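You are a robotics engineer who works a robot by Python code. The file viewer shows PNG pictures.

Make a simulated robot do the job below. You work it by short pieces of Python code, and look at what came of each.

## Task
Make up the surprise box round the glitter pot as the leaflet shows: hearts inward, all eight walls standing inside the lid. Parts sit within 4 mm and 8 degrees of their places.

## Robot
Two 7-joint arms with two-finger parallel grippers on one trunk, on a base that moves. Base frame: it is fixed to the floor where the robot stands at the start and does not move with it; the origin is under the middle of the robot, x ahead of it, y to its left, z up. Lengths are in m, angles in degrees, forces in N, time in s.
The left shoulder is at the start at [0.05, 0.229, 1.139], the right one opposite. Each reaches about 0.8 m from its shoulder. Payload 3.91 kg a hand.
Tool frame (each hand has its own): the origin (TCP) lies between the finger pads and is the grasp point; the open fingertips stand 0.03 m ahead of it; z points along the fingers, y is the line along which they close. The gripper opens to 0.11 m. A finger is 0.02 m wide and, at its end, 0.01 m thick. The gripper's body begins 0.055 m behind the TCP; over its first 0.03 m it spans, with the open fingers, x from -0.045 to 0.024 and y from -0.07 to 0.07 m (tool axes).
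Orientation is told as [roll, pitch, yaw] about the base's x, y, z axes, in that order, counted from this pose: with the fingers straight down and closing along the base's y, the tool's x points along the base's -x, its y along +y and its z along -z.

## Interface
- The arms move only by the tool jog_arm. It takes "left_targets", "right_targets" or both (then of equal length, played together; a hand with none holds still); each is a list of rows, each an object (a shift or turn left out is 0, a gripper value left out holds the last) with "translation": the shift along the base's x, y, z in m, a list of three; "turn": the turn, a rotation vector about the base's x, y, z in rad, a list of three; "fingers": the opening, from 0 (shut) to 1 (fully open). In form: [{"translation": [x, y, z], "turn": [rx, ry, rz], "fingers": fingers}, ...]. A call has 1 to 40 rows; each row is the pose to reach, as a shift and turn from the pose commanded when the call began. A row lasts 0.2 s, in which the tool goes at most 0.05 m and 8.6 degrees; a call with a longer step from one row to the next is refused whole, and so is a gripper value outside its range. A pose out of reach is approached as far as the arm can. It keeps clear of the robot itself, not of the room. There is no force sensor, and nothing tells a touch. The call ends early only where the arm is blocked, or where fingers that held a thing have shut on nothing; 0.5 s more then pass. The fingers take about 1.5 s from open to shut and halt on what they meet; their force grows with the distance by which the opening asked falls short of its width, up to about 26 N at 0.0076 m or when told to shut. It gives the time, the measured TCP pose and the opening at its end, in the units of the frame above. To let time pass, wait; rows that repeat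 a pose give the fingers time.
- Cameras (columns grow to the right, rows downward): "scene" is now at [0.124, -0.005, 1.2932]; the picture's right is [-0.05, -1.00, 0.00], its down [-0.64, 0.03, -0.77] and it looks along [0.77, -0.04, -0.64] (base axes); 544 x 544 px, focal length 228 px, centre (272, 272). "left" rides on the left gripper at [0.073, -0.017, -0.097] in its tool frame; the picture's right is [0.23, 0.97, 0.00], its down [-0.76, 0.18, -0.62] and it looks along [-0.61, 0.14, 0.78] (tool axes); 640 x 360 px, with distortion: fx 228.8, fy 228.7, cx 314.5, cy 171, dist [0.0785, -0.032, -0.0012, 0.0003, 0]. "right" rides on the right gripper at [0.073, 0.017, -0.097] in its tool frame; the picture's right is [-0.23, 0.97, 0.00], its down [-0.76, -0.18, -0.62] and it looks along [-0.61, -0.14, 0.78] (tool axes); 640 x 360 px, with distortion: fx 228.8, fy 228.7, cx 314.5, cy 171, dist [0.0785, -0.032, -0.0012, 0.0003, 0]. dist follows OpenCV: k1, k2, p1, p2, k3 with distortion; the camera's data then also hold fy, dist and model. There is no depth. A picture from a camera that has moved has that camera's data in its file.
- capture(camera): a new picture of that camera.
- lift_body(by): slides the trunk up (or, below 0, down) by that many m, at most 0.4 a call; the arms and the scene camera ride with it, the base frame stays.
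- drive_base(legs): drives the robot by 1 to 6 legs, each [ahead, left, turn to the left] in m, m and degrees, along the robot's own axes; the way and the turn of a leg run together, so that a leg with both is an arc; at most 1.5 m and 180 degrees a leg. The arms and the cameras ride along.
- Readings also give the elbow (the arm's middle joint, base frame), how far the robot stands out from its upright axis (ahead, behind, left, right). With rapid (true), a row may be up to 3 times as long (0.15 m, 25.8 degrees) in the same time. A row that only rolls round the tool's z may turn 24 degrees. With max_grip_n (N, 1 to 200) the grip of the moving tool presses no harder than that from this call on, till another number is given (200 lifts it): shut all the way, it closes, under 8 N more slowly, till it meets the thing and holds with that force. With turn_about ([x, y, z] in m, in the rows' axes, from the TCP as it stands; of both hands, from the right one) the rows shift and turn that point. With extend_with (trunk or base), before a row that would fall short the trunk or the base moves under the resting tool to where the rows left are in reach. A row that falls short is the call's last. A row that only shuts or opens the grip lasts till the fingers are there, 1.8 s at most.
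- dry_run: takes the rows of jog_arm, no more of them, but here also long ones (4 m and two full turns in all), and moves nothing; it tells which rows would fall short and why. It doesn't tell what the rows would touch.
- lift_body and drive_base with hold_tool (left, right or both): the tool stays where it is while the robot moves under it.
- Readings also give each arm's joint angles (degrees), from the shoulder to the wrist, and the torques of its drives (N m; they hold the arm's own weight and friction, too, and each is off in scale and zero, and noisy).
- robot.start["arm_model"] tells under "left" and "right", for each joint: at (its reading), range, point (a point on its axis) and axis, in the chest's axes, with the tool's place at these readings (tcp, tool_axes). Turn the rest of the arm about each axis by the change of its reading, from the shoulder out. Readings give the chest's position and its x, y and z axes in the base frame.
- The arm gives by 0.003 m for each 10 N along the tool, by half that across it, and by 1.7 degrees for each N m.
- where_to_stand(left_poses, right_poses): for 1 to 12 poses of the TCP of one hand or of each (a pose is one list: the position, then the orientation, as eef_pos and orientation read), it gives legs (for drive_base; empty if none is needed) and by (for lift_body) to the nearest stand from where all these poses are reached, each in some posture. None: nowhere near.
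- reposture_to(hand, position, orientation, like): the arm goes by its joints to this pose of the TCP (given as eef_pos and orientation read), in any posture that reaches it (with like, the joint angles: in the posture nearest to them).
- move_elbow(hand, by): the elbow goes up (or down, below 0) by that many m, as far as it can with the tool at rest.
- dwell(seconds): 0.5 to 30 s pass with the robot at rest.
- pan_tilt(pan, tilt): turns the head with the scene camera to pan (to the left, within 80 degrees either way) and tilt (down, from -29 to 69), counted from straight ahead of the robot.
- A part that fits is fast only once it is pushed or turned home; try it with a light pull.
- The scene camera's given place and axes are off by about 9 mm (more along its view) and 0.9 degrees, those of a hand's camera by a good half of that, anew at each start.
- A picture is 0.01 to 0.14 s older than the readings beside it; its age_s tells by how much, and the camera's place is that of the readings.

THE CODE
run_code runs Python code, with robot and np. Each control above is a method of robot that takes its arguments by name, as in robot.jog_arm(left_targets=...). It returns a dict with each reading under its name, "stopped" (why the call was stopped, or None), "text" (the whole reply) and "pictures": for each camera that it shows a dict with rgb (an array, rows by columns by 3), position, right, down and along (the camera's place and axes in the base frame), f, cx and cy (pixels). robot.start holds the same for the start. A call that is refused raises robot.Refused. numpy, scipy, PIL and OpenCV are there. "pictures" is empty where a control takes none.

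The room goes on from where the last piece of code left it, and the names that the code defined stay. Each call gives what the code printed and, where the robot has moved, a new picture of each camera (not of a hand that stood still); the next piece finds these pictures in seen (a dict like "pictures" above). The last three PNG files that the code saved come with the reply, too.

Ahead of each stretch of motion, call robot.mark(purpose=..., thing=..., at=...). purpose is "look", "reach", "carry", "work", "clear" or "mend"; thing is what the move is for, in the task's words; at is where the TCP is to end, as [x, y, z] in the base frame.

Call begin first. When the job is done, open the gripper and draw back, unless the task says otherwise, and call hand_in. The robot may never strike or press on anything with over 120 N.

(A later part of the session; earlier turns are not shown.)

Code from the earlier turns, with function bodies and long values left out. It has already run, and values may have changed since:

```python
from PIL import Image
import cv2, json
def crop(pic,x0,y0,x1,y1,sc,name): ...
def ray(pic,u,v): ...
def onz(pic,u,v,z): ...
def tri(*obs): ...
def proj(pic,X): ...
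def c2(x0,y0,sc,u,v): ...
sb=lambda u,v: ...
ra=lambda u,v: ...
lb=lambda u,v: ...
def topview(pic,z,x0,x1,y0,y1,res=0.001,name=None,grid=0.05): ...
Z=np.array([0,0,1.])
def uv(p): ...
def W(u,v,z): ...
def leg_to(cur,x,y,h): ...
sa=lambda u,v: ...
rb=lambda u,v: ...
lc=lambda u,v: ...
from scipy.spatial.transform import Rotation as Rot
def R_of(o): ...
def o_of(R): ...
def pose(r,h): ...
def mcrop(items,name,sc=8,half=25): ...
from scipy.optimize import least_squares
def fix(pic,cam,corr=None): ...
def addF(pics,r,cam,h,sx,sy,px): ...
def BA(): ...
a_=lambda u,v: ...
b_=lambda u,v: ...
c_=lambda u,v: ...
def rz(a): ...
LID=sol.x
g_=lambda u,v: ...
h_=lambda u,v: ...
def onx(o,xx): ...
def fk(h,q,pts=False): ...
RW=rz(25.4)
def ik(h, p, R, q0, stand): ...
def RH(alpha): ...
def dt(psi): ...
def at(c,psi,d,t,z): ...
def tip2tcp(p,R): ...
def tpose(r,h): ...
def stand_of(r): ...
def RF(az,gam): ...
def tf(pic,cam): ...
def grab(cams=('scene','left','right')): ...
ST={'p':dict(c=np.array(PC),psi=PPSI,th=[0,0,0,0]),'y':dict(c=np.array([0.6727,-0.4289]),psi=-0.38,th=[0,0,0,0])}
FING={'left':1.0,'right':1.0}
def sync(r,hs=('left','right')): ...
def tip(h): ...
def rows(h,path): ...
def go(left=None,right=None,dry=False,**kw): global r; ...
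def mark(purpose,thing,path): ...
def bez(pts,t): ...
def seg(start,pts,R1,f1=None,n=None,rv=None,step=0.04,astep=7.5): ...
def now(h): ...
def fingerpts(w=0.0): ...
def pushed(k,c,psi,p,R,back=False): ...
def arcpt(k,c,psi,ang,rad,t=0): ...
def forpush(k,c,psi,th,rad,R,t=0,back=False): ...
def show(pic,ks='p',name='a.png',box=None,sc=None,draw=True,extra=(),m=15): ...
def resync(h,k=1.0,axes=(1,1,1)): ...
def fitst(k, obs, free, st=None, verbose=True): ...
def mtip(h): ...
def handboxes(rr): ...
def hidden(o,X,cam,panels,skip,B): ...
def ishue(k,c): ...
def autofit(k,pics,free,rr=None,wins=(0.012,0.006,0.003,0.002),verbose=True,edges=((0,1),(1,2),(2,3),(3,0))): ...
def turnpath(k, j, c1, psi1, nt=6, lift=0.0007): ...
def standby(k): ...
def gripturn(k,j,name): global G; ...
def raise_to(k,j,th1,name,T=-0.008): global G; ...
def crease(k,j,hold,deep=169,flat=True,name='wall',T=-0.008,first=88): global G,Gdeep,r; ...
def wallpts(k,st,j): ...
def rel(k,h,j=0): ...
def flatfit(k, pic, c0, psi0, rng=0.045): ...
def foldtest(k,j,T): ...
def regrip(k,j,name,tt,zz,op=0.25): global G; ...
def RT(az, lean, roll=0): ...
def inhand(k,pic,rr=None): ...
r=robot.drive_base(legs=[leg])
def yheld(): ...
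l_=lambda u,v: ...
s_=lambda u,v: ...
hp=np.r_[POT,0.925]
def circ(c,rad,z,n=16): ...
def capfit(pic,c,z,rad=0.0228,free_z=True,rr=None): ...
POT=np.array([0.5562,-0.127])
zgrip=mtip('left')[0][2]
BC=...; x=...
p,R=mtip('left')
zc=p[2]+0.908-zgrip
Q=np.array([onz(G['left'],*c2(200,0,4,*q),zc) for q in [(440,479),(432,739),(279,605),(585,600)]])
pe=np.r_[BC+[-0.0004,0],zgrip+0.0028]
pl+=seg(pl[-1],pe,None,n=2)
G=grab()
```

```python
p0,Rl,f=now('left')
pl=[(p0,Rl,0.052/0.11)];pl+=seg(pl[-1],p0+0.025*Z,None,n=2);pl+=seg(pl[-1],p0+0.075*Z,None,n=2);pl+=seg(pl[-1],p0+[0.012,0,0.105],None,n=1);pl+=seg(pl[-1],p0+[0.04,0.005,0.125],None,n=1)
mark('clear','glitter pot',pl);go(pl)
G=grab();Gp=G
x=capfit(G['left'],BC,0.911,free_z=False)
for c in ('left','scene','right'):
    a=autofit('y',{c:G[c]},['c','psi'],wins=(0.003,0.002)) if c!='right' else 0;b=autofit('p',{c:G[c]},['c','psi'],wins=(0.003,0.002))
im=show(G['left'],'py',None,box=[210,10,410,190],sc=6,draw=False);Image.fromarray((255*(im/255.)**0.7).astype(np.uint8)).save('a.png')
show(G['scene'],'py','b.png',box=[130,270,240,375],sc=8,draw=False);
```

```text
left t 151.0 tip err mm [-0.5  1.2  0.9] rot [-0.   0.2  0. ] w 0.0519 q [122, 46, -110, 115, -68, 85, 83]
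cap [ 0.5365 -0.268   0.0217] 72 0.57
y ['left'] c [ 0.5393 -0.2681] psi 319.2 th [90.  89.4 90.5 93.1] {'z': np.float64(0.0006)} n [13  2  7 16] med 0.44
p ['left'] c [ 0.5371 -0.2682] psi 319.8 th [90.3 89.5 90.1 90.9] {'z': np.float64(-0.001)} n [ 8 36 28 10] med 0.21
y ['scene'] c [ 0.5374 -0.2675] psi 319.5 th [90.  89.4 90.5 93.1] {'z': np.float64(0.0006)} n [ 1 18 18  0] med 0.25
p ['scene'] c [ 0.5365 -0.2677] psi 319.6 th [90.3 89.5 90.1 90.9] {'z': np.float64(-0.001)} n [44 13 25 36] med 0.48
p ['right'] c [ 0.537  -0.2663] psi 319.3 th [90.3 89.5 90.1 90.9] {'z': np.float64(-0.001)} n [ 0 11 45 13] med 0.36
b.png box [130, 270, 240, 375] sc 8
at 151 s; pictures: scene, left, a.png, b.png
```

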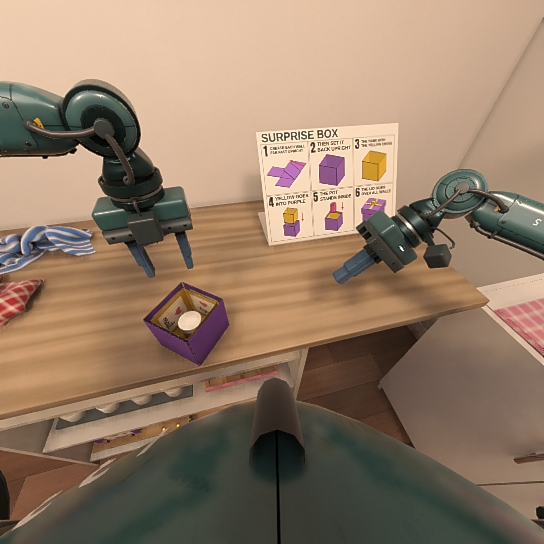

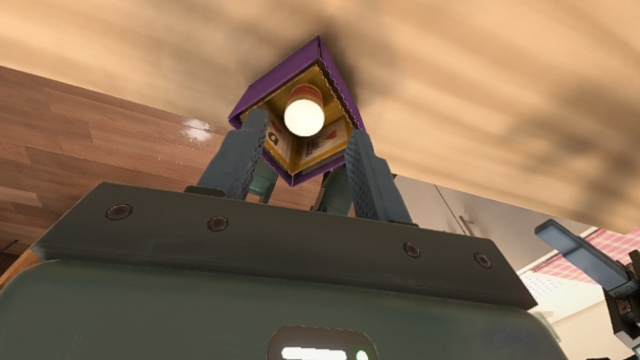

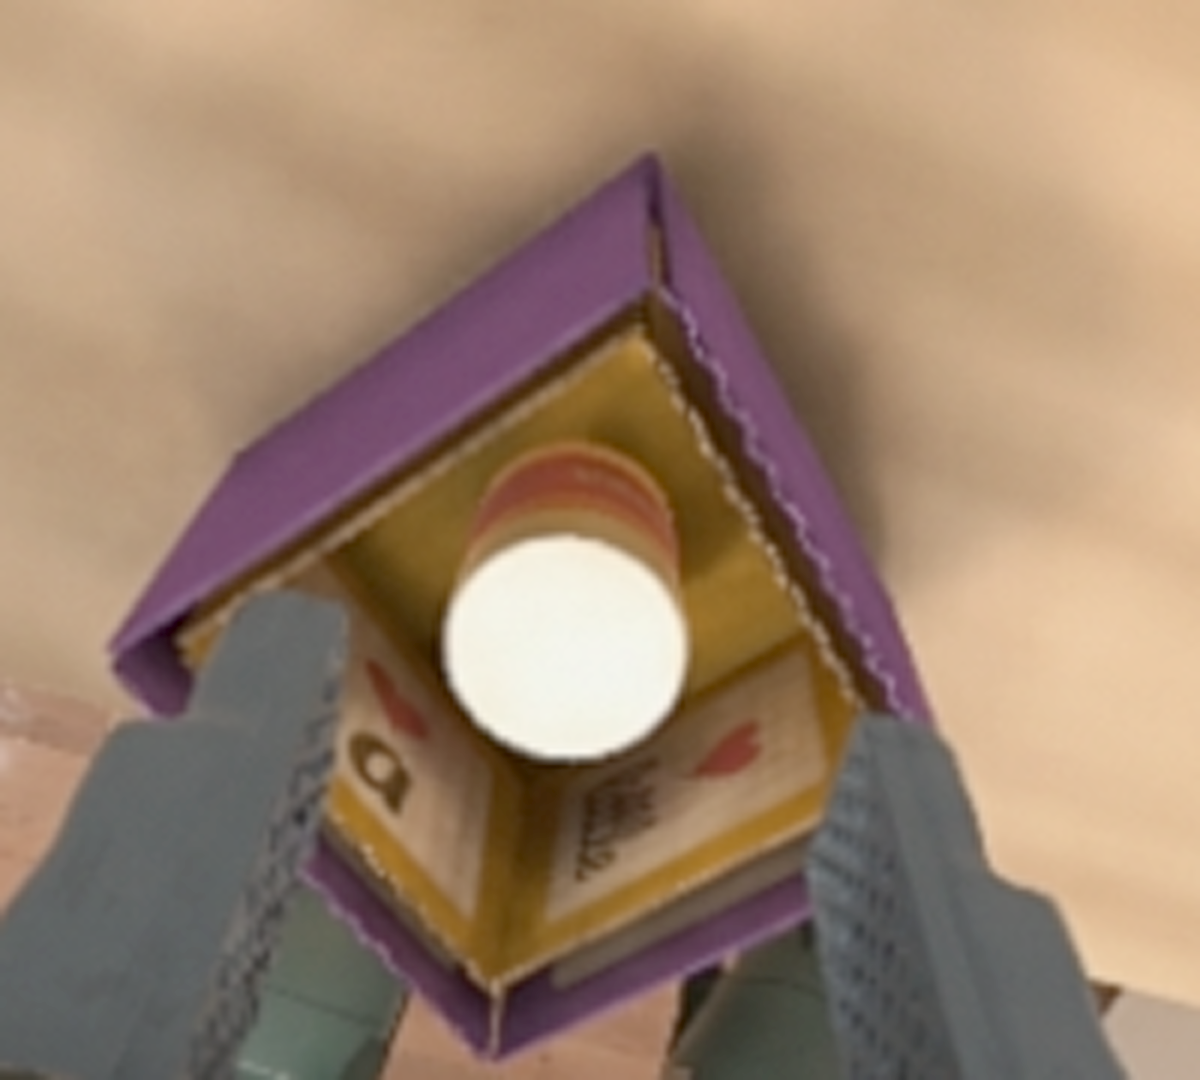

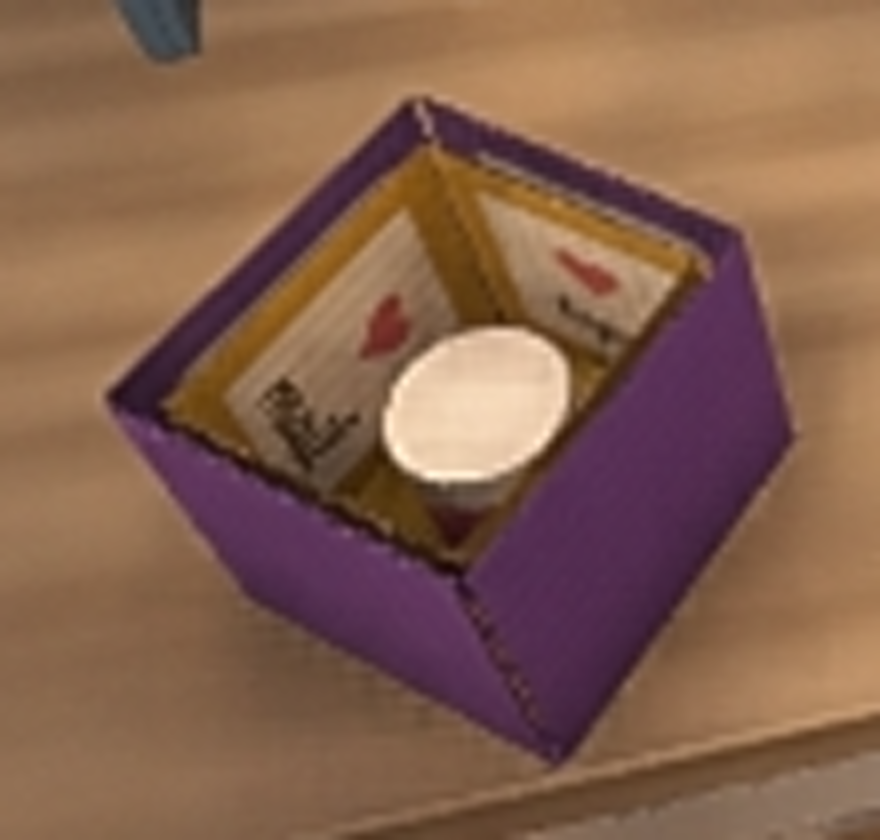

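```python
l_=lambda u,v:c2(210,10,6,u,v);Lp=G['left']
oy=[(Lp,l_(*px),j,c) for px,j,c in [((635,333),1,1),((176,645),1,2),((645,340),2,2),((850,700),2,(1,2)),((492,993),0,2),((335,815),0,(1,2)),((492,984),3,1),((805,838),3,(1,2)),((690,692),3,(0,3)),((800,634),3,(0,3)),((335,560),0,(0,3))]]
op=[(Lp,l_(*px),j,c) for px,j,c in [((658,285),1,1),((110,648),1,2),((668,292),2,2),((895,705),2,(1,2)),((490,1059),0,2),((305,875),0,(1,2)),((496,1058),3,1),((805,914),3,(1,2)),((650,155),1,0),((240,456),1,3)]]
a=fitst('y',oy,['c','psi',0,1,2,3],dict(ST['y'],z=-0.001));b=fitst('p',op,['c','psi',0,1,2,3]);print((a['c']-b['c'])*1000)
KN=np.array([0.936,-0.1134])
for lean in (30,35,40):
    az=3;Rk=RT(az,lean,180);hdir=rz(az)@[1,0,0]
    gp=np.r_[KN,0.8955]+0.0046*hdir
    for daz in (-76.7,13.3):
        R2=RT(az+daz,lean,180)
        test=[(gp+0.05*Z-0.02*hdir,Rk,0.45),(gp,Rk,0.45),(gp+0.04*Z,Rk,0.45),(np.r_[BC,1.0],R2,0.45),(np.r_[BC,0.96],R2,0.45)]
        print(lean,daz,robot.dry_run(left_targets=rows('left',test))['text'])
        print([ik('left',tip2tcp(p,R),R,np.array(r['left_joint angles']),stand_of(r))[0].round(0).tolist() for p,R,f in (test[1],test[4])])
```

```text
c [ 0.5369 -0.2671] psi 319.4 th [90.9 90.2 90.2 92. ] z -0.001 res [ 0.1  0.4  0.  -0.6 -0.2 -0.3  0.1  0.6  0.6 -0.2 -0.4  1.2  0.6 -0.2  0.3  0.8]
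c [ 0.5375 -0.2685] psi 319.5 th [90.1 89.8 90.6 90.5] z -0.001 res [ 0.3 -0.8 -0.   0.9 -0.1 -0.3  0.  -0.4  0.7  0.7 -0.5  0.7  0.2  0.4  0.2 -0.1 -0.1]
[-0.6702  1.4095]
30 -76.7 every row is in reach
[[94.0, 36.0, -114.0, 46.0, -87.0, 50.0, 31.0], [106.0, 73.0, -104.0, 138.0, -89.0, 58.0, 6.0]]
30 13.3 every row is in reach
[[94.0, 36.0, -114.0, 46.0, -87.0, 50.0, 31.0], [115.0, 35.0, -110.0, 140.0, -103.0, 92.0, 134.0]]
35 -76.7 every row is in reach
[[95.0, 39.0, -117.0, 54.0, -95.0, 45.0, 40.0], [105.0, 77.0, -105.0, 140.0, -90.0, 52.0, 3.0]]
35 13.3 every row is in reach
[[95.0, 39.0, -117.0, 54.0, -95.0, 45.0, 40.0], [114.0, 32.0, -111.0, 142.0, -107.0, 96.0, 139.0]]
40 -76.7 every row is in reach
[[96.0, 42.0, -119.0, 60.0, -104.0, 40.0, 50.0], [103.0, 81.0, -106.0, 141.0, -91.0, 47.0, 0.0]]
40 13.3 every row is in reach
[[96.0, 42.0, -119.0, 60.0, -104.0, 40.0, 50.0], [113.0, 28.0, -112.0, 143.0, -110.0, 100.0, 143.0]]
at 151 s; pictures: scene
```

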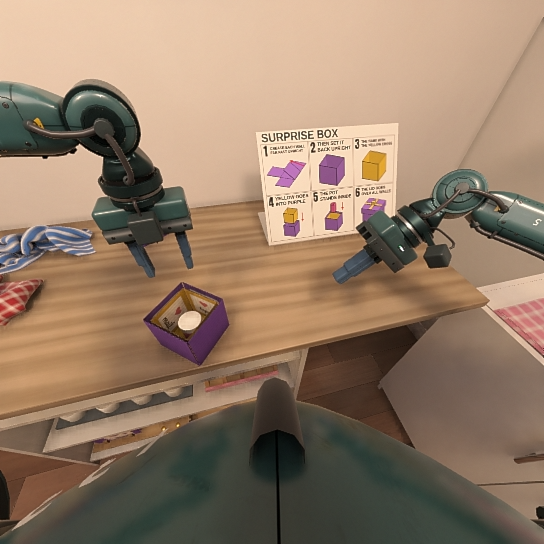

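```python
LEAN=28;az=3;Rk=RT(az,LEAN,180);hdir=rz(az)@[1,0,0]
gp=np.r_[KN,0.895]+0.004*hdir;pre=gp-0.035*Rk[:,2]
pl=seg(now('left'),[pre-0.08*Rk[:,2],pre],Rk,0.45,n=10)
t=robot.dry_run(left_targets=rows('left',pl+[(gp,Rk,0.45)]))['text'];print(t)
if 'short' not in t:
    mark('reach','lid',[(gp,Rk,0)]);go(pl)
    G=grab()
def lidpolys(x):
    # x: u,v,yaw,size,height,z0,tiltu,tiltv
    Rm=Rot.from_rotvec(np.radians([x[6],x[7],0])).as_matrix()@rz(x[2])
    return [np.array([[a*x[3]/2,b*x[3]/2,h*x[4]] for a,b in [(-1,-1),(-1,1),(1,1),(1,-1)]])@Rm.T+[x[0],x[1],x[5]] for h in (0,1)]
LX=np.r_[LID,0.858,0,0]
show(G['left'],'','a.png',box=[180,20,440,230],sc=4,extra=lidpolys(LX)+[circ(KN,0.011,0.9043,8)]);
```

```text
every row is in reach
left t 153.7 tip err mm [-0.4  1.7  0.2] rot [ 0.2  0.2 -0. ] w 0.0487 q [99, 39, -114, 52, -88, 56, 33]
a.png box [180, 20, 440, 230] sc 4
at 154 s; pictures: scene, left, a.png
```

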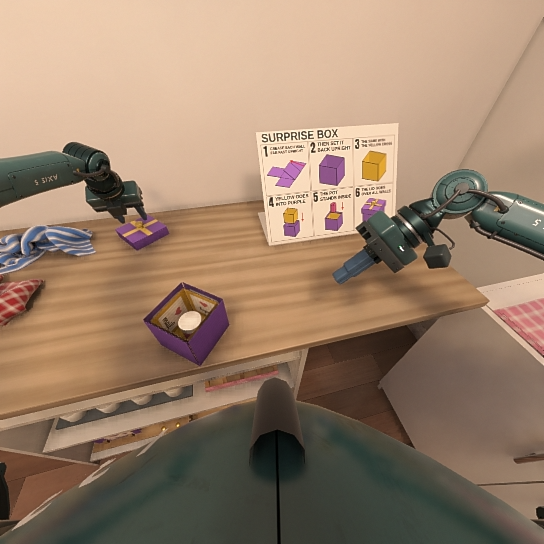

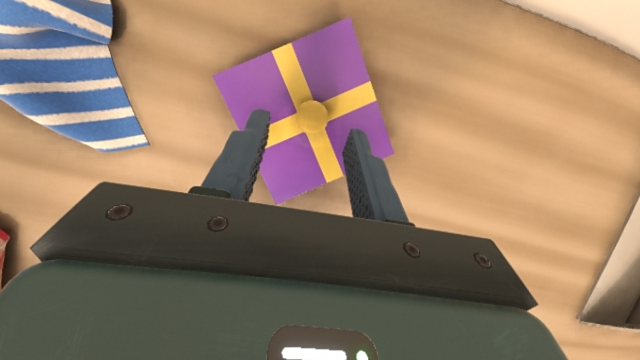

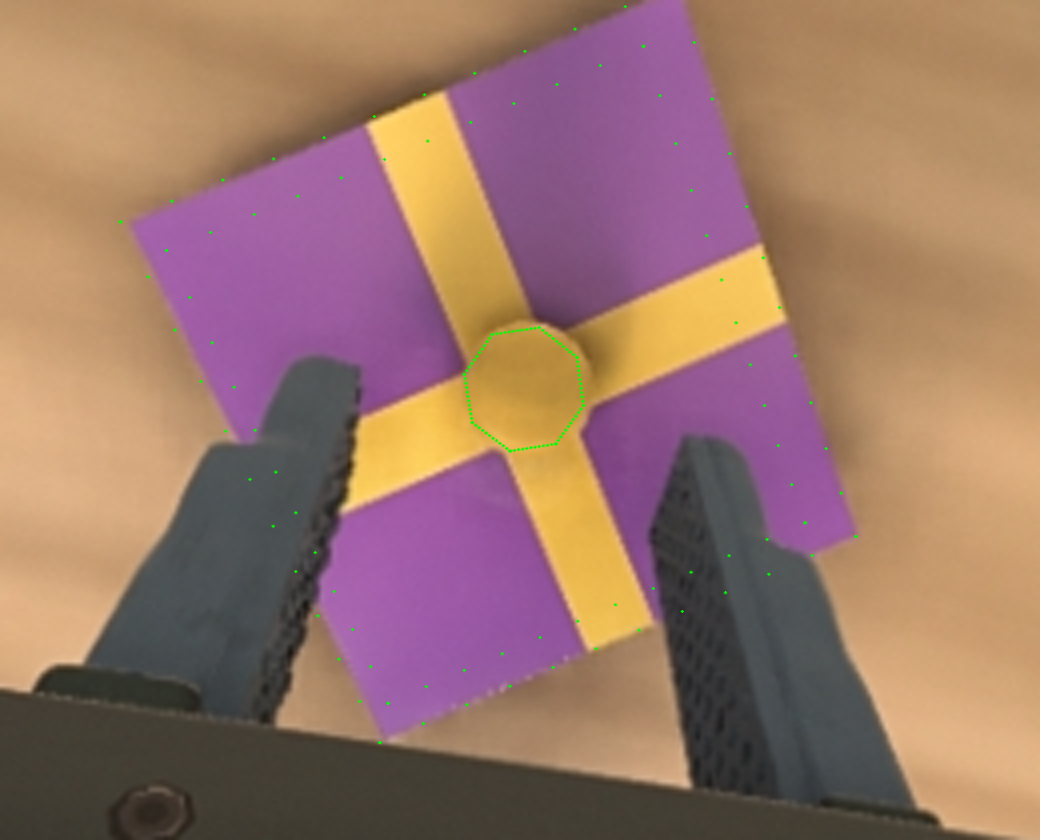

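```python
def lidfit(pics,x0,free,rr=None,wins=(0.005,0.002,0.0015),boxocc=True):
    B=handboxes(rr or r);x0=np.array(x0,float);scl=np.array([.001,.001,1,.001,.001,.001,1,1])
    ims={c:cv2.GaussianBlur(p['rgb'].astype(np.float32),(0,0),0.6) for c,p in pics.items()}
    E=[(i,(i+1)%4,i,4) for i in range(4)]+[(4+i,4+(i+1)%4,i,5) for i in range(4)]+[(i,4+i,i,(i-1)%4) for i in range(4)]
    for win in wins:
        Vx=np.vstack(lidpolys(x0));cen=Vx.mean(0);FC=[Vx[[i,(i+1)%4,4+i,4+(i+1)%4]].mean(0) for i in range(4)]+[Vx[:4].mean(0),Vx[4:].mean(0)];M=[]
        for cam,pic in pics.items():
            o=pic['position'];H_,W_=pic['rgb'].shape[:2];vis=[(o-f)@(f-cen)>0 for f in FC]
            for a,b,f1,f2 in E:
                if not(vis[f1] or vis[f2]): continue
                X=Vx[a]+(Vx[b]-Vx[a])*np.linspace(.1,.9,16 if b-a!=4 else 4)[:,None];rel=X-o;dist=np.linalg.norm(rel,axis=1)
                ok=(rel@pic['along']/dist>0.52)&~hidden(o,X,cam,[],None,B)
                m=np.cross(Vx[a]-o,Vx[b]-o);m/=np.linalg.norm(m);m*=-np.sign((cen-o)@m)
                for x_,d_ in zip(X[ok],dist[ok]):
                    w_=max(win,2*d_/pic['f']);ss=np.linspace(-w_,w_,41);px=proj(pic,x_+ss[:,None]*m)
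                    if px.min()<2 or px[:,0].max()>W_-3 or px[:,1].max()>H_-3: continue
                    dv=px[-1]-px[0];dv/=np.linalg.norm(dv)
                    sm=lambda q:cv2.remap(ims[cam],q[None,:,0].astype(np.float32),q[None,:,1].astype(np.float32),cv2.INTER_LINEAR)[0]
                    g=np.linalg.norm(sm(px+.7*dv)-sm(px-.7*dv),axis=1);g2=g*ishue('p',sm(px-1.8*dv))*np.exp(-.5*(ss/w_)**2)*np.r_[False,(g[1:-1]>=g[:-2])&(g[1:-1]>=g[2:]),False];i=g2.argmax()
                    if g2[i]>9: M.append((a,b,o,x_+ss[i]*m,np.hypot(.0004,.35*d_/pic['f'])))
        A,Bb,O,Y,SD=[np.array([m[i] for m in M]) for i in range(5)]
        def put(y): x=x0.copy();x[free]+=y*scl[free];return x
        def res(y):
            Vx=np.vstack(lidpolys(put(y)));m=np.cross(Vx[A]-O,Vx[Bb]-O);m/=np.linalg.norm(m,axis=1)[:,None];return np.r_[((Y-O)*m).sum(1)/SD,y*.1]
        so=least_squares(res,np.zeros(len(free)),loss='cauchy');x0=put(so.x)
    print('lid',list(pics),x0,len(M),'med %.2f'%np.median(abs(so.fun)));return x0
LX=lidfit({'left':G['left']},LX,[0,1,2,3]);Gpre=G;rpre=r
resync('left',0.7)
gp=np.r_[LX[:2],0.8952]+0.0035*hdir
pl=seg(now('left'),gp,None,0.38,n=3);pl+=[(gp,Rk,0.010/0.11)]
mark('reach','lid',pl);go(pl,max_grip_n=15)
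G=grab();LG=lidfit({'left':G['left']},LX,[0,1,2,3]);lidfit({'left':G['left']},LG,[0,1,2,5,6,7]);pg,Rg=mtip('left');print(pg,r['left_joint torques'])
```

```text
lid ['left'] [ 0.9359 -0.1145 36.6879  0.1092  0.0279  0.858   0.      0.    ] 40 med 0.14
left t 156.1 tip err mm [-0.8  0.8 -0. ] rot [-0.   0.1 -0.1] w 0.0226 q [93, 34, -112, 42, -86, 53, 28]
lid ['left'] [ 0.937  -0.1152 36.808   0.1097  0.0279  0.858   0.      0.    ] 38 med 0.17
lid ['left'] [ 0.9371 -0.1152 36.8494  0.1097  0.0279  0.858   0.4271 -0.2766] 38 med 0.12
[ 0.9386 -0.1135  0.8952] [17.41, -1.06, 3.04, -1.88, -0.19, -0.46, 0.03]
at 156 s; pictures: scene, left
```

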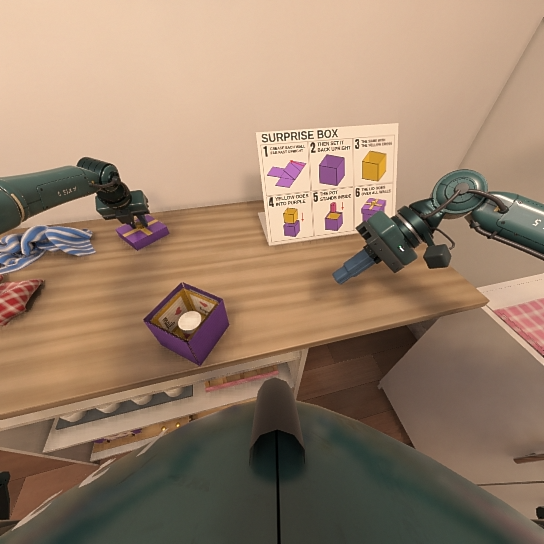

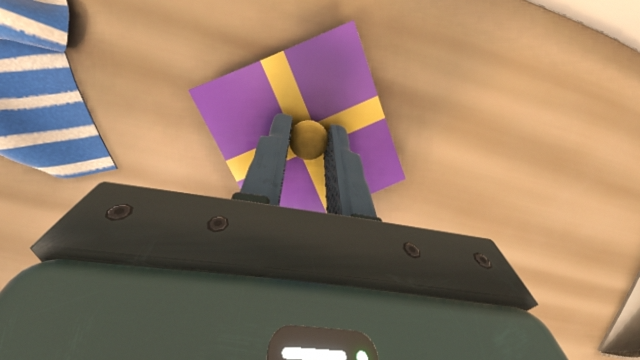

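```python
LT=np.array([0.5374,-0.2679]);daz=-77.1;R2=RT(az+daz,LEAN,180);h2=rz(az+daz)@[1,0,0]
over=np.r_[LT,0.9935]+0.0022*h2
pl=seg(now('left'),tip('left')+0.015*Z,None,n=1)
pl+=seg(pl[-1],[tip('left')+0.11*Z,over+[0.12,0.04,0.03],over+0.04*Z,over+0.008*Z],R2,n=13);pl+=seg(pl[-1],over,None,n=1)
print([p.round(3).tolist() for p,R,f in pl])
t=robot.dry_run(left_targets=rows('left',pl+[(over-0.035*Z,R2,0.09)]))['text'];print(t)
def lidheld():
    p,R=mtip('left');dR=R@Rg.T;x=LG.copy();c_=p+dR@(-0.0022*hdir-0.0372*Z)
    x[[0,1,5]]=c_;x[2]+=np.degrees(np.arctan2(dR[1,0],dR[0,0]));return x
def lidcheck(draw=True):
    global G
    G=grab();x=lidheld();print('kin',x)
    for c in G:
        lidfit({c:G[c]},x,[0,1,2] if c!='left' else [0,1,2,5,6,7])
        if c!='left': autofit('p',{c:G[c]},['c','psi'],wins=(0.003,0.002))
    show(G['scene'],'p','a.png',box=[120,250,245,375],sc=8,draw=draw,extra=lidpolys(x));show(G['right'],'p','b.png',box=[355,0,535,100],sc=6,draw=draw,extra=lidpolys(x))
if 'short' not in t:
    mark('carry','lid',[(over-0.0345*Z,R2,0)]);go(pl);print(r['left_joint torques']);lidcheck()
```

```text
[[0.939, -0.114, 0.91], [0.926, -0.12, 0.942], [0.898, -0.131, 0.963], [0.867, -0.144, 0.978], [0.835, -0.156, 0.988], [0.802, -0.17, 0.997], [0.769, -0.183, 1.004], [0.735, -0.196, 1.009], [0.702, -0.209, 1.014], [0.668, -0.222, 1.017], [0.634, -0.235, 1.019], [0.6, -0.248, 1.02], [0.566, -0.26, 1.018], [0.538, -0.27, 1.002], [0.538, -0.27, 0.994]]
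every row is in reach
left t 159.5 tip err mm [-0.6 -0.5  0.7] rot [-0.1  0.3  0. ] w 0.0226 q [117, 70, -107, 136, -80, 61, 6]
[8.48, -2.9, 4.03, -1.27, -0.07, -0.6, 0.01]
kin [  0.5366  -0.2685 -40.1791   0.1097   0.0279   0.957    0.       0.    ]
lid ['scene'] [  0.5375  -0.2661 -39.9918   0.1097   0.0279   0.957    0.       0.    ] 79 med 0.25
p ['scene'] c [ 0.5365 -0.2675] psi 319.2 th [90.3 89.5 90.1 90.9] {'z': np.float64(-0.001)} n [38  1 13 35] med 0.48
lid ['left'] [  0.5374  -0.2684 -40.3203   0.1097   0.0279   0.9554  -0.3317   0.1712] 33 med 0.13
lid ['right'] [  0.5371  -0.263  -39.9299   0.1097   0.0279   0.957    0.       0.    ] 53 med 0.71
p ['right'] c [ 0.5369 -0.2665] psi 319.3 th [90.3 89.5 90.1 90.9] {'z': np.float64(-0.001)} n [ 0  2 47 13] med 0.38
a.png box [120, 250, 245, 375] sc 8
b.png box [355, 0, 535, 100] sc 6
at 159 s; pictures: scene, left, a.png, b.png
```

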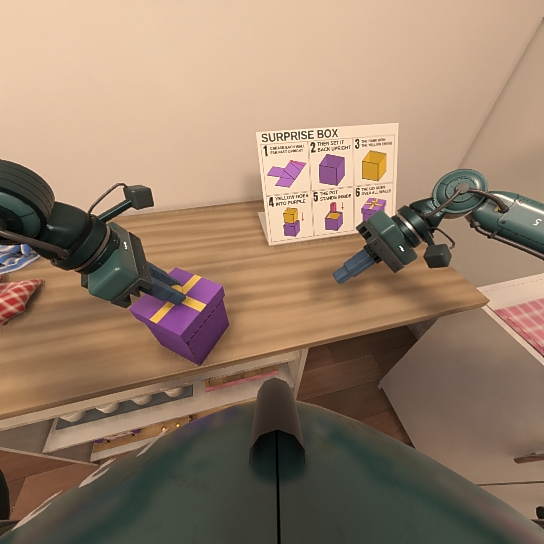

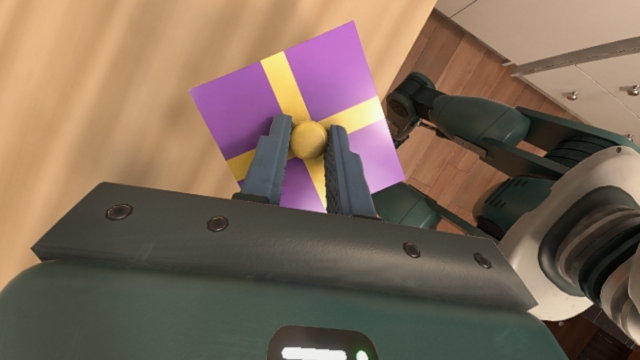

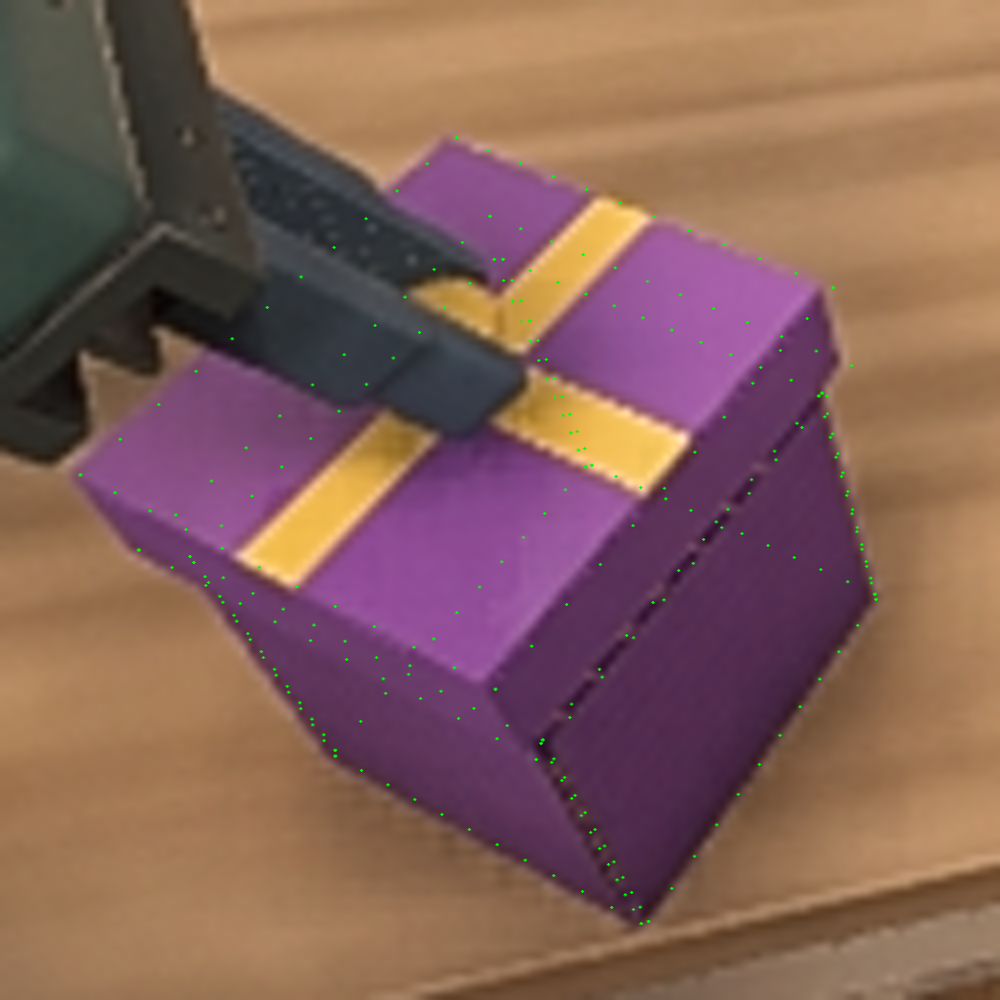

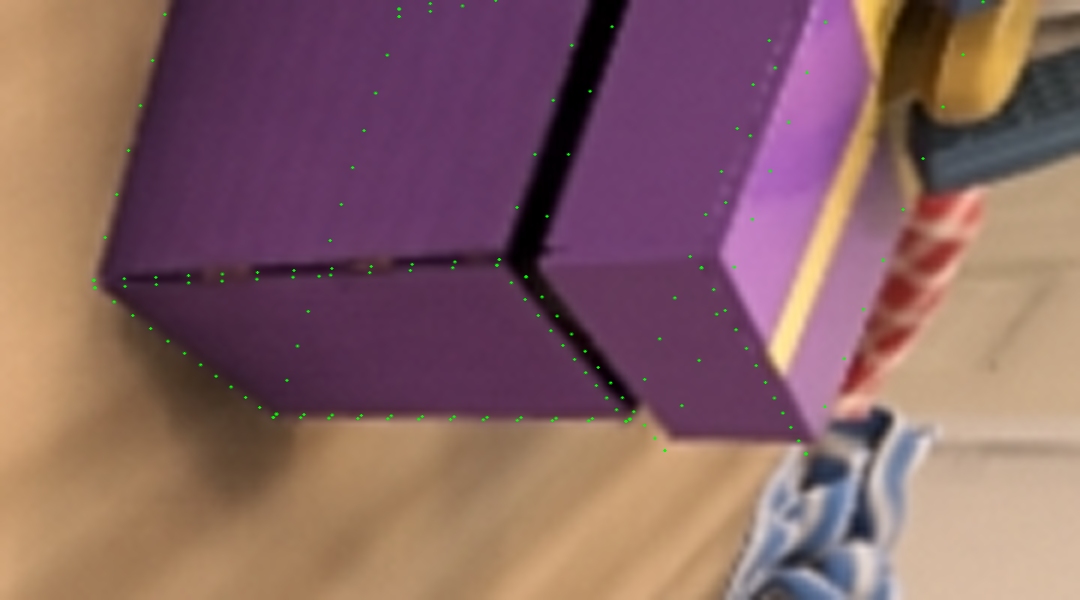

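```python
def aligned():
    A={}
    for c in ('scene','right'):
        s_=autofit('p',{c:G[c]},['c','z'] if c=='right' else ['c'],wins=(0.003,0.002,0.0015));q=dict(G[c])
        q['position']=q['position']-np.r_[s_['c']-ST['p']['c'],s_['z']-ST['p']['z']];A[c]=q
    return A
ST['p']['psi']=319.5
A=aligned();x=lidheld()
lidfit(A,x,[0,1,2,5]);lidfit(A,x,[0,1,2,3,4,5]);lidfit(A,x,[0,1,2,3,4,5,6,7]);print(ST['p'])
show(G['right'],'p','b.png',box=[420,0,510,90],sc=10,draw=False);
```

```text
p ['scene'] c [ 0.5366 -0.2675] psi 319.5 th [90.3 89.5 90.1 90.9] {'z': np.float64(-0.001)} n [38  0 14 36] med 0.48
p ['right'] c [ 0.5373 -0.2654] psi 319.5 th [90.3 89.5 90.1 90.9] {'z': np.float64(-0.0018)} n [ 0  1 47 13] med 0.33
lid ['scene', 'right'] [  0.5368  -0.2672 -39.9875   0.1097   0.0279   0.9586   0.       0.    ] 133 med 0.44
lid ['scene', 'right'] [  0.5367  -0.2673 -39.9961   0.1089   0.0288   0.9577   0.       0.    ] 132 med 0.29
lid ['scene', 'right'] [  0.5368  -0.2673 -40.049    0.1088   0.0288   0.9576  -0.108   -0.0724] 132 med 0.30
{'c': array([ 0.5371, -0.2682]), 'psi': 319.5, 'th': [90.3, 89.5, 90.1, 90.9], 'z': -0.001}
b.png box [420, 0, 510, 90] sc 10
at 159 s; pictures: b.png
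```

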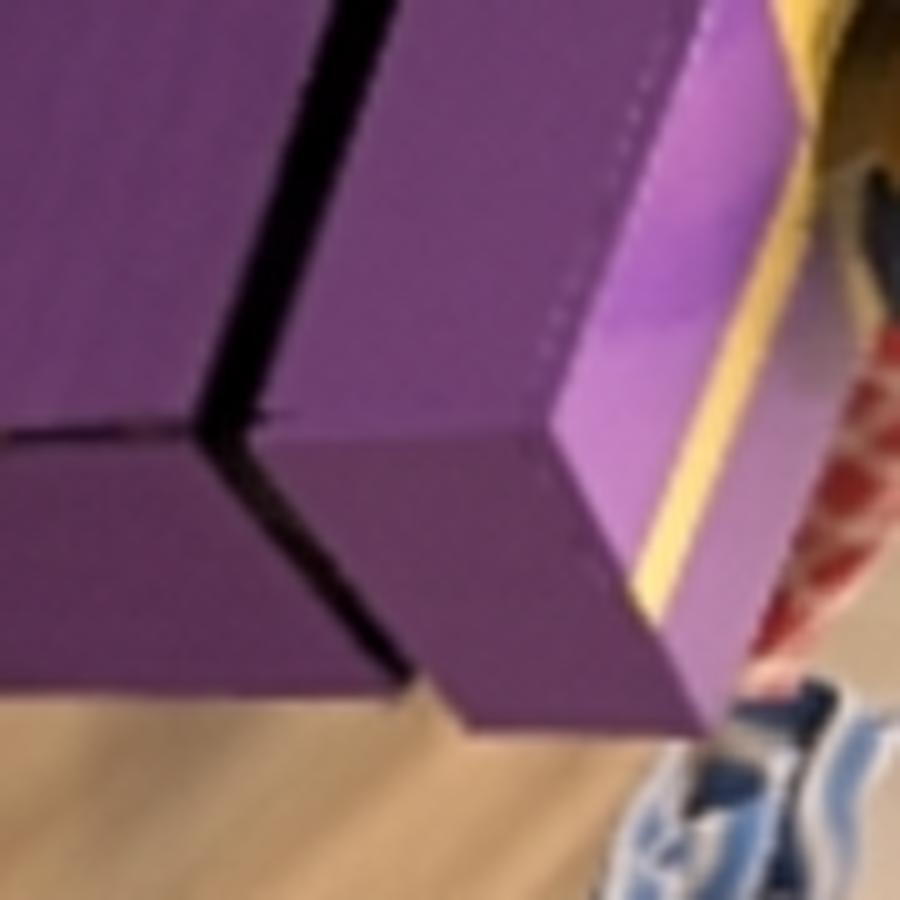

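```python
R2=RT(az+daz-0.3,LEAN,180);p0=tip('left')+[0.0006,-0.0004,0];zhover=p0[2];f=FING['left']
pl=[(p0-0.005*Z,R2,f),(p0-0.0095*Z,R2,f),(p0-0.013*Z,R2,f)]
mark('carry','lid',[(p0-0.036*Z,R2,f)]);go(pl);print(r['left_joint torques'])
G=grab();A=aligned();x=lidheld();x[3:5]=0.1089,0.0288
lidfit(A,x,[0,1,2,5,6,7]);lidfit({'left':G['left']},x,[0,1,2,5,6,7]);autofit('p',A,[0,2,3],wins=(0.003,0.002))
show(G['right'],'p','b.png',box=[360,0,510,90],sc=6,draw=False);show(G['scene'],'p','a.png',box=[120,250,245,375],sc=6,draw=False);
```

```text
left t 160.4 tip err mm [-2.1 -0.8  0.8] rot [-0.2 -0.1  0.1] w 0.0226 q [115, 70, -108, 137, -83, 60, 6]
[8.54, -3.57, 4.13, -0.83, -0.12, -0.61, 0.1]
p ['scene'] c [ 0.5371 -0.2677] psi 319.5 th [90.3 89.5 90.1 90.9] {'z': np.float64(-0.001)} n [47  0 17 24] med 0.65
p ['right'] c [ 0.5385 -0.2625] psi 319.5 th [90.3 89.5 90.1 90.9] {'z': np.float64(-0.0041)} n [ 0  4 36  8] med 0.27
lid ['scene', 'right'] [  0.5371  -0.268  -40.2094   0.1089   0.0288   0.9452  -0.9088  -0.3184] 118 med 0.42
lid ['left'] [  0.5397  -0.2687 -40.4237   0.1089   0.0288   0.9428  -0.3506  -0.1966] 33 med 0.10
p ['scene', 'right'] c [ 0.5371 -0.2682] psi 319.5 th [90.7 89.5 90.2 90. ] {'z': np.float64(-0.001)} n [35  4 40 43] med 0.40
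b.png box [360, 0, 510, 90] sc 6
a.png box [120, 250, 245, 375] sc 6
at 160 s; pictures: scene, left, b.png, a.png
```

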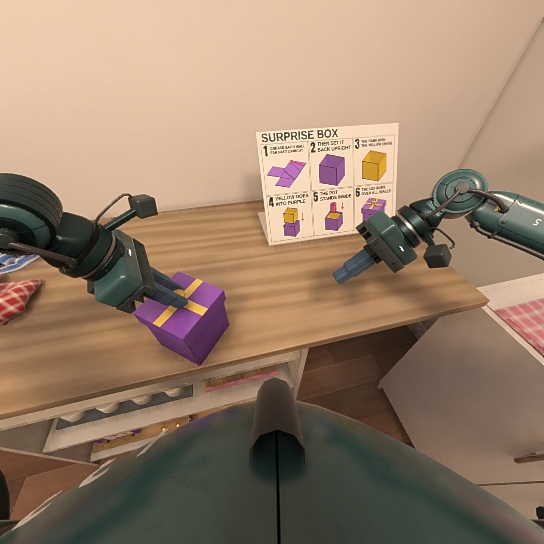

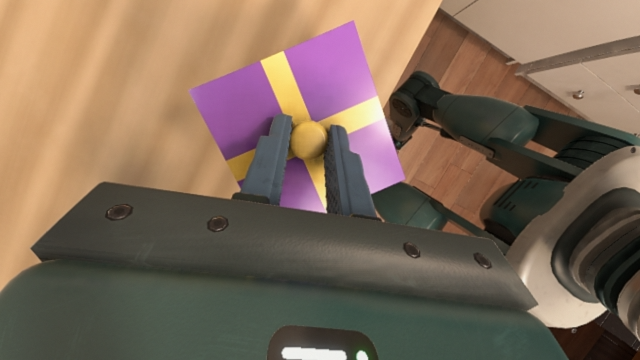

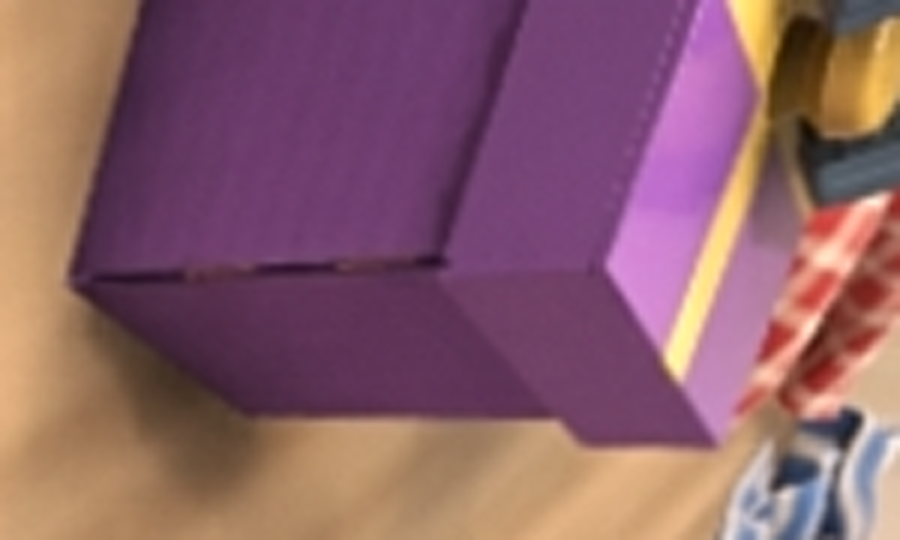

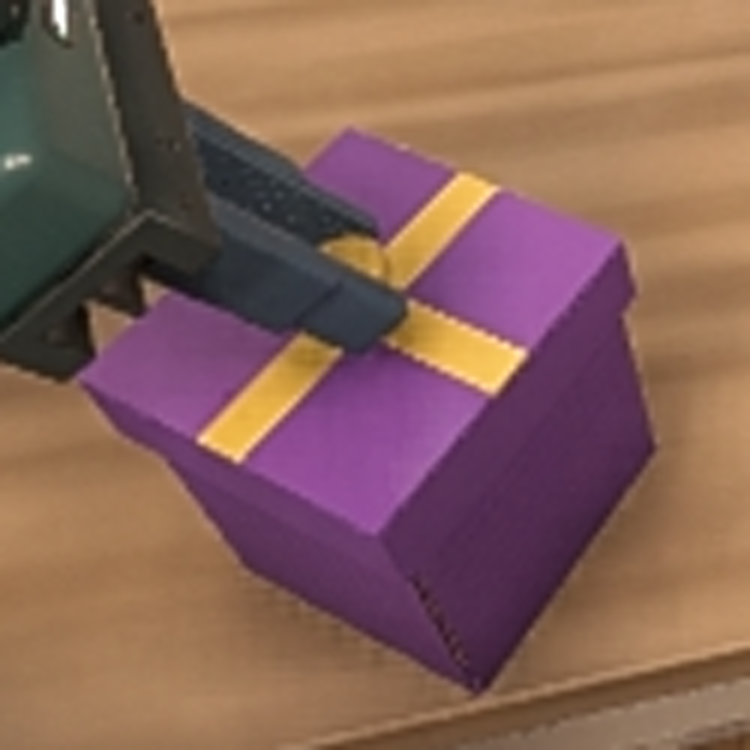

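```python
pl=[(p0-dz*Z,R2,f) for dz in (0.020,0.028,0.034,0.0378)]
mark('work','lid',pl);go(pl);print(r['left_joint torques'])
G=grab();x=lidheld();x[3:5]=0.1089,0.0288;print(x)
autofit('p',{'scene':G['scene']},['c','psi'],wins=(0.003,0.002))
lidfit({c:G[c] for c in ('scene','right')},x,[0,1,2,5,6,7]);lidfit({'left':G['left']},x,[0,1,2,5,6,7])
show(G['right'],'p','b.png',box=[360,0,510,90],sc=6,draw=False);
```

```text
left t 161.4 tip err mm [ 0.4 -0.4  4.2] rot [-0.3 -0.2 -0.1] w 0.0226 q [111, 70, -110, 137, -88, 57, 6]
[5.93, -2.75, 2.0, 0.36, 0.0, 0.01, -0.01]
[  0.5385  -0.2689 -40.5452   0.1089   0.0288   0.9227   0.       0.    ]
p ['scene'] c [ 0.5361 -0.2678] psi 318.9 th [90.3 89.5 90.1 90.9] {'z': np.float64(-0.001)} n [33  0 11 34] med 0.79
lid ['scene', 'right'] [  0.5372  -0.2672 -40.4035   0.1089   0.0288   0.9232  -0.0732  -0.3367] 118 med 0.28
lid ['left'] [  0.5385  -0.2682 -40.6781   0.1089   0.0288   0.922   -0.3684  -0.0083] 33 med 0.09
b.png box [360, 0, 510, 90] sc 6
at 161 s; pictures: scene, left, b.png
```

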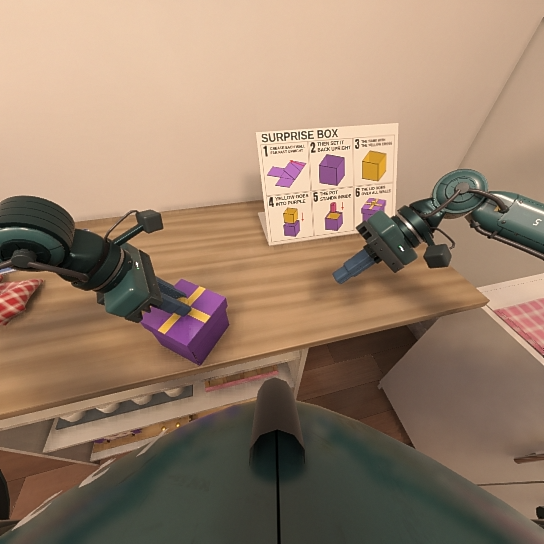

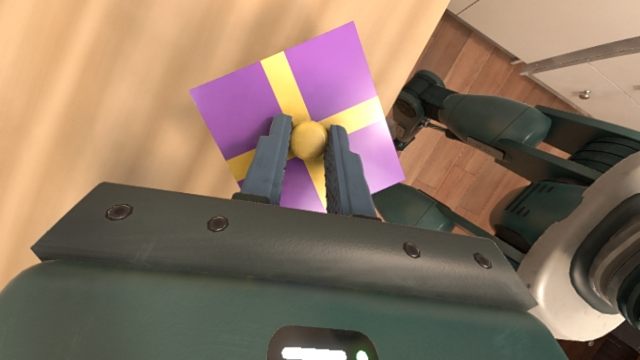

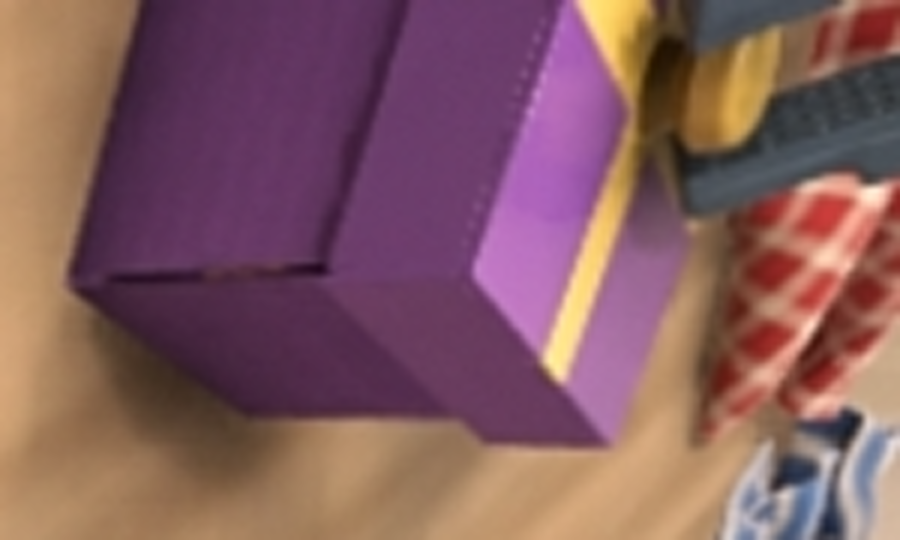

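```python
p1=tip('left')+0.0032*Z
pl=[(p1,R2,f),(p1,R2,0.42)]
pend=p1+[0.06,0.15,0.09]
mark('clear','lid',[(pend,R2,0)]);go(pl)
pl=seg(now('left'),p1+0.03*Z,None,0.5,n=1);pl+=seg(pl[-1],[p1+0.08*Z,pend],None,1.0,n=5)
sd=stand_of(r)
pr=seg(now('right'),tip('right')+rz(sd[2])@[-0.02,-0.04,0.03],None,0.8,n=6)
go(pl,pr)
G=grab()
for c in G:
    autofit('p',{c:G[c]},['c','psi'],wins=(0.003,0.002),edges=((0,1),(2,3),(3,0)))
xf=lidfit(G,x,[0,1,2,5,6,7])
show(G['scene'],'p','a.png',box=[120,255,245,375],sc=7,draw=False);show(G['left'],'p','b.png',sc=6,draw=False);show(G['right'],'p','c.png',sc=6,draw=False);
print(proj(G['scene'],[[0.7845,-0.4819,0.858],[0.7754,-0.9073,0.858],[0.9294,-0.4871,1.1232]]))
```

```text
left t 162.3 tip err mm [ 0.3 -0.2  0.7] rot [0.2 0.1 0.2] w 0.0467 q [111, 70, -110, 137, -88, 57, 7]
left t 164.1 tip err mm [-0.8  0.5  1. ] rot [ 0.2 -0.3  0.1] w 0.1099 q [120, 88, -100, 118, -66, 83, -28]
right t 164.1 tip err mm [ 0.1  0.4 -0.7] rot [-0.1 -0.2 -0.1] w 0.0879 q [76, 66, -70, 112, -54, 74, -148]
p ['scene'] c [ 0.537  -0.2675] psi 320.1 th [90.3 89.5 90.1 90.9] {'z': np.float64(-0.001)} n [35  0 10 22] med 0.46
p ['left'] c [ 0.5375 -0.2684] psi 320.9 th [90.3 89.5 90.1 90.9] {'z': np.float64(-0.001)} n [ 0 28  0  0] med 0.29
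p ['right'] c [ 0.5373 -0.2691] psi 319.6 th [90.3 89.5 90.1 90.9] {'z': np.float64(-0.001)} n [ 0  0 29 16] med 0.22
lid ['scene', 'left', 'right'] [  0.5381  -0.2673 -40.6088   0.1089   0.0288   0.9223   0.4717   0.1719] 187 med 0.43
a.png box [120, 255, 245, 375] sc 7
b.png box [324, 0, 494, 117] sc 6
c.png box [354, 0, 486, 91] sc 6
[[267.6625 245.7073]
 [393.9738 227.1589]
 [255.1333 131.8281]]
at 164 s; pictures: scene, right, left, a.png, b.png, c.png
```

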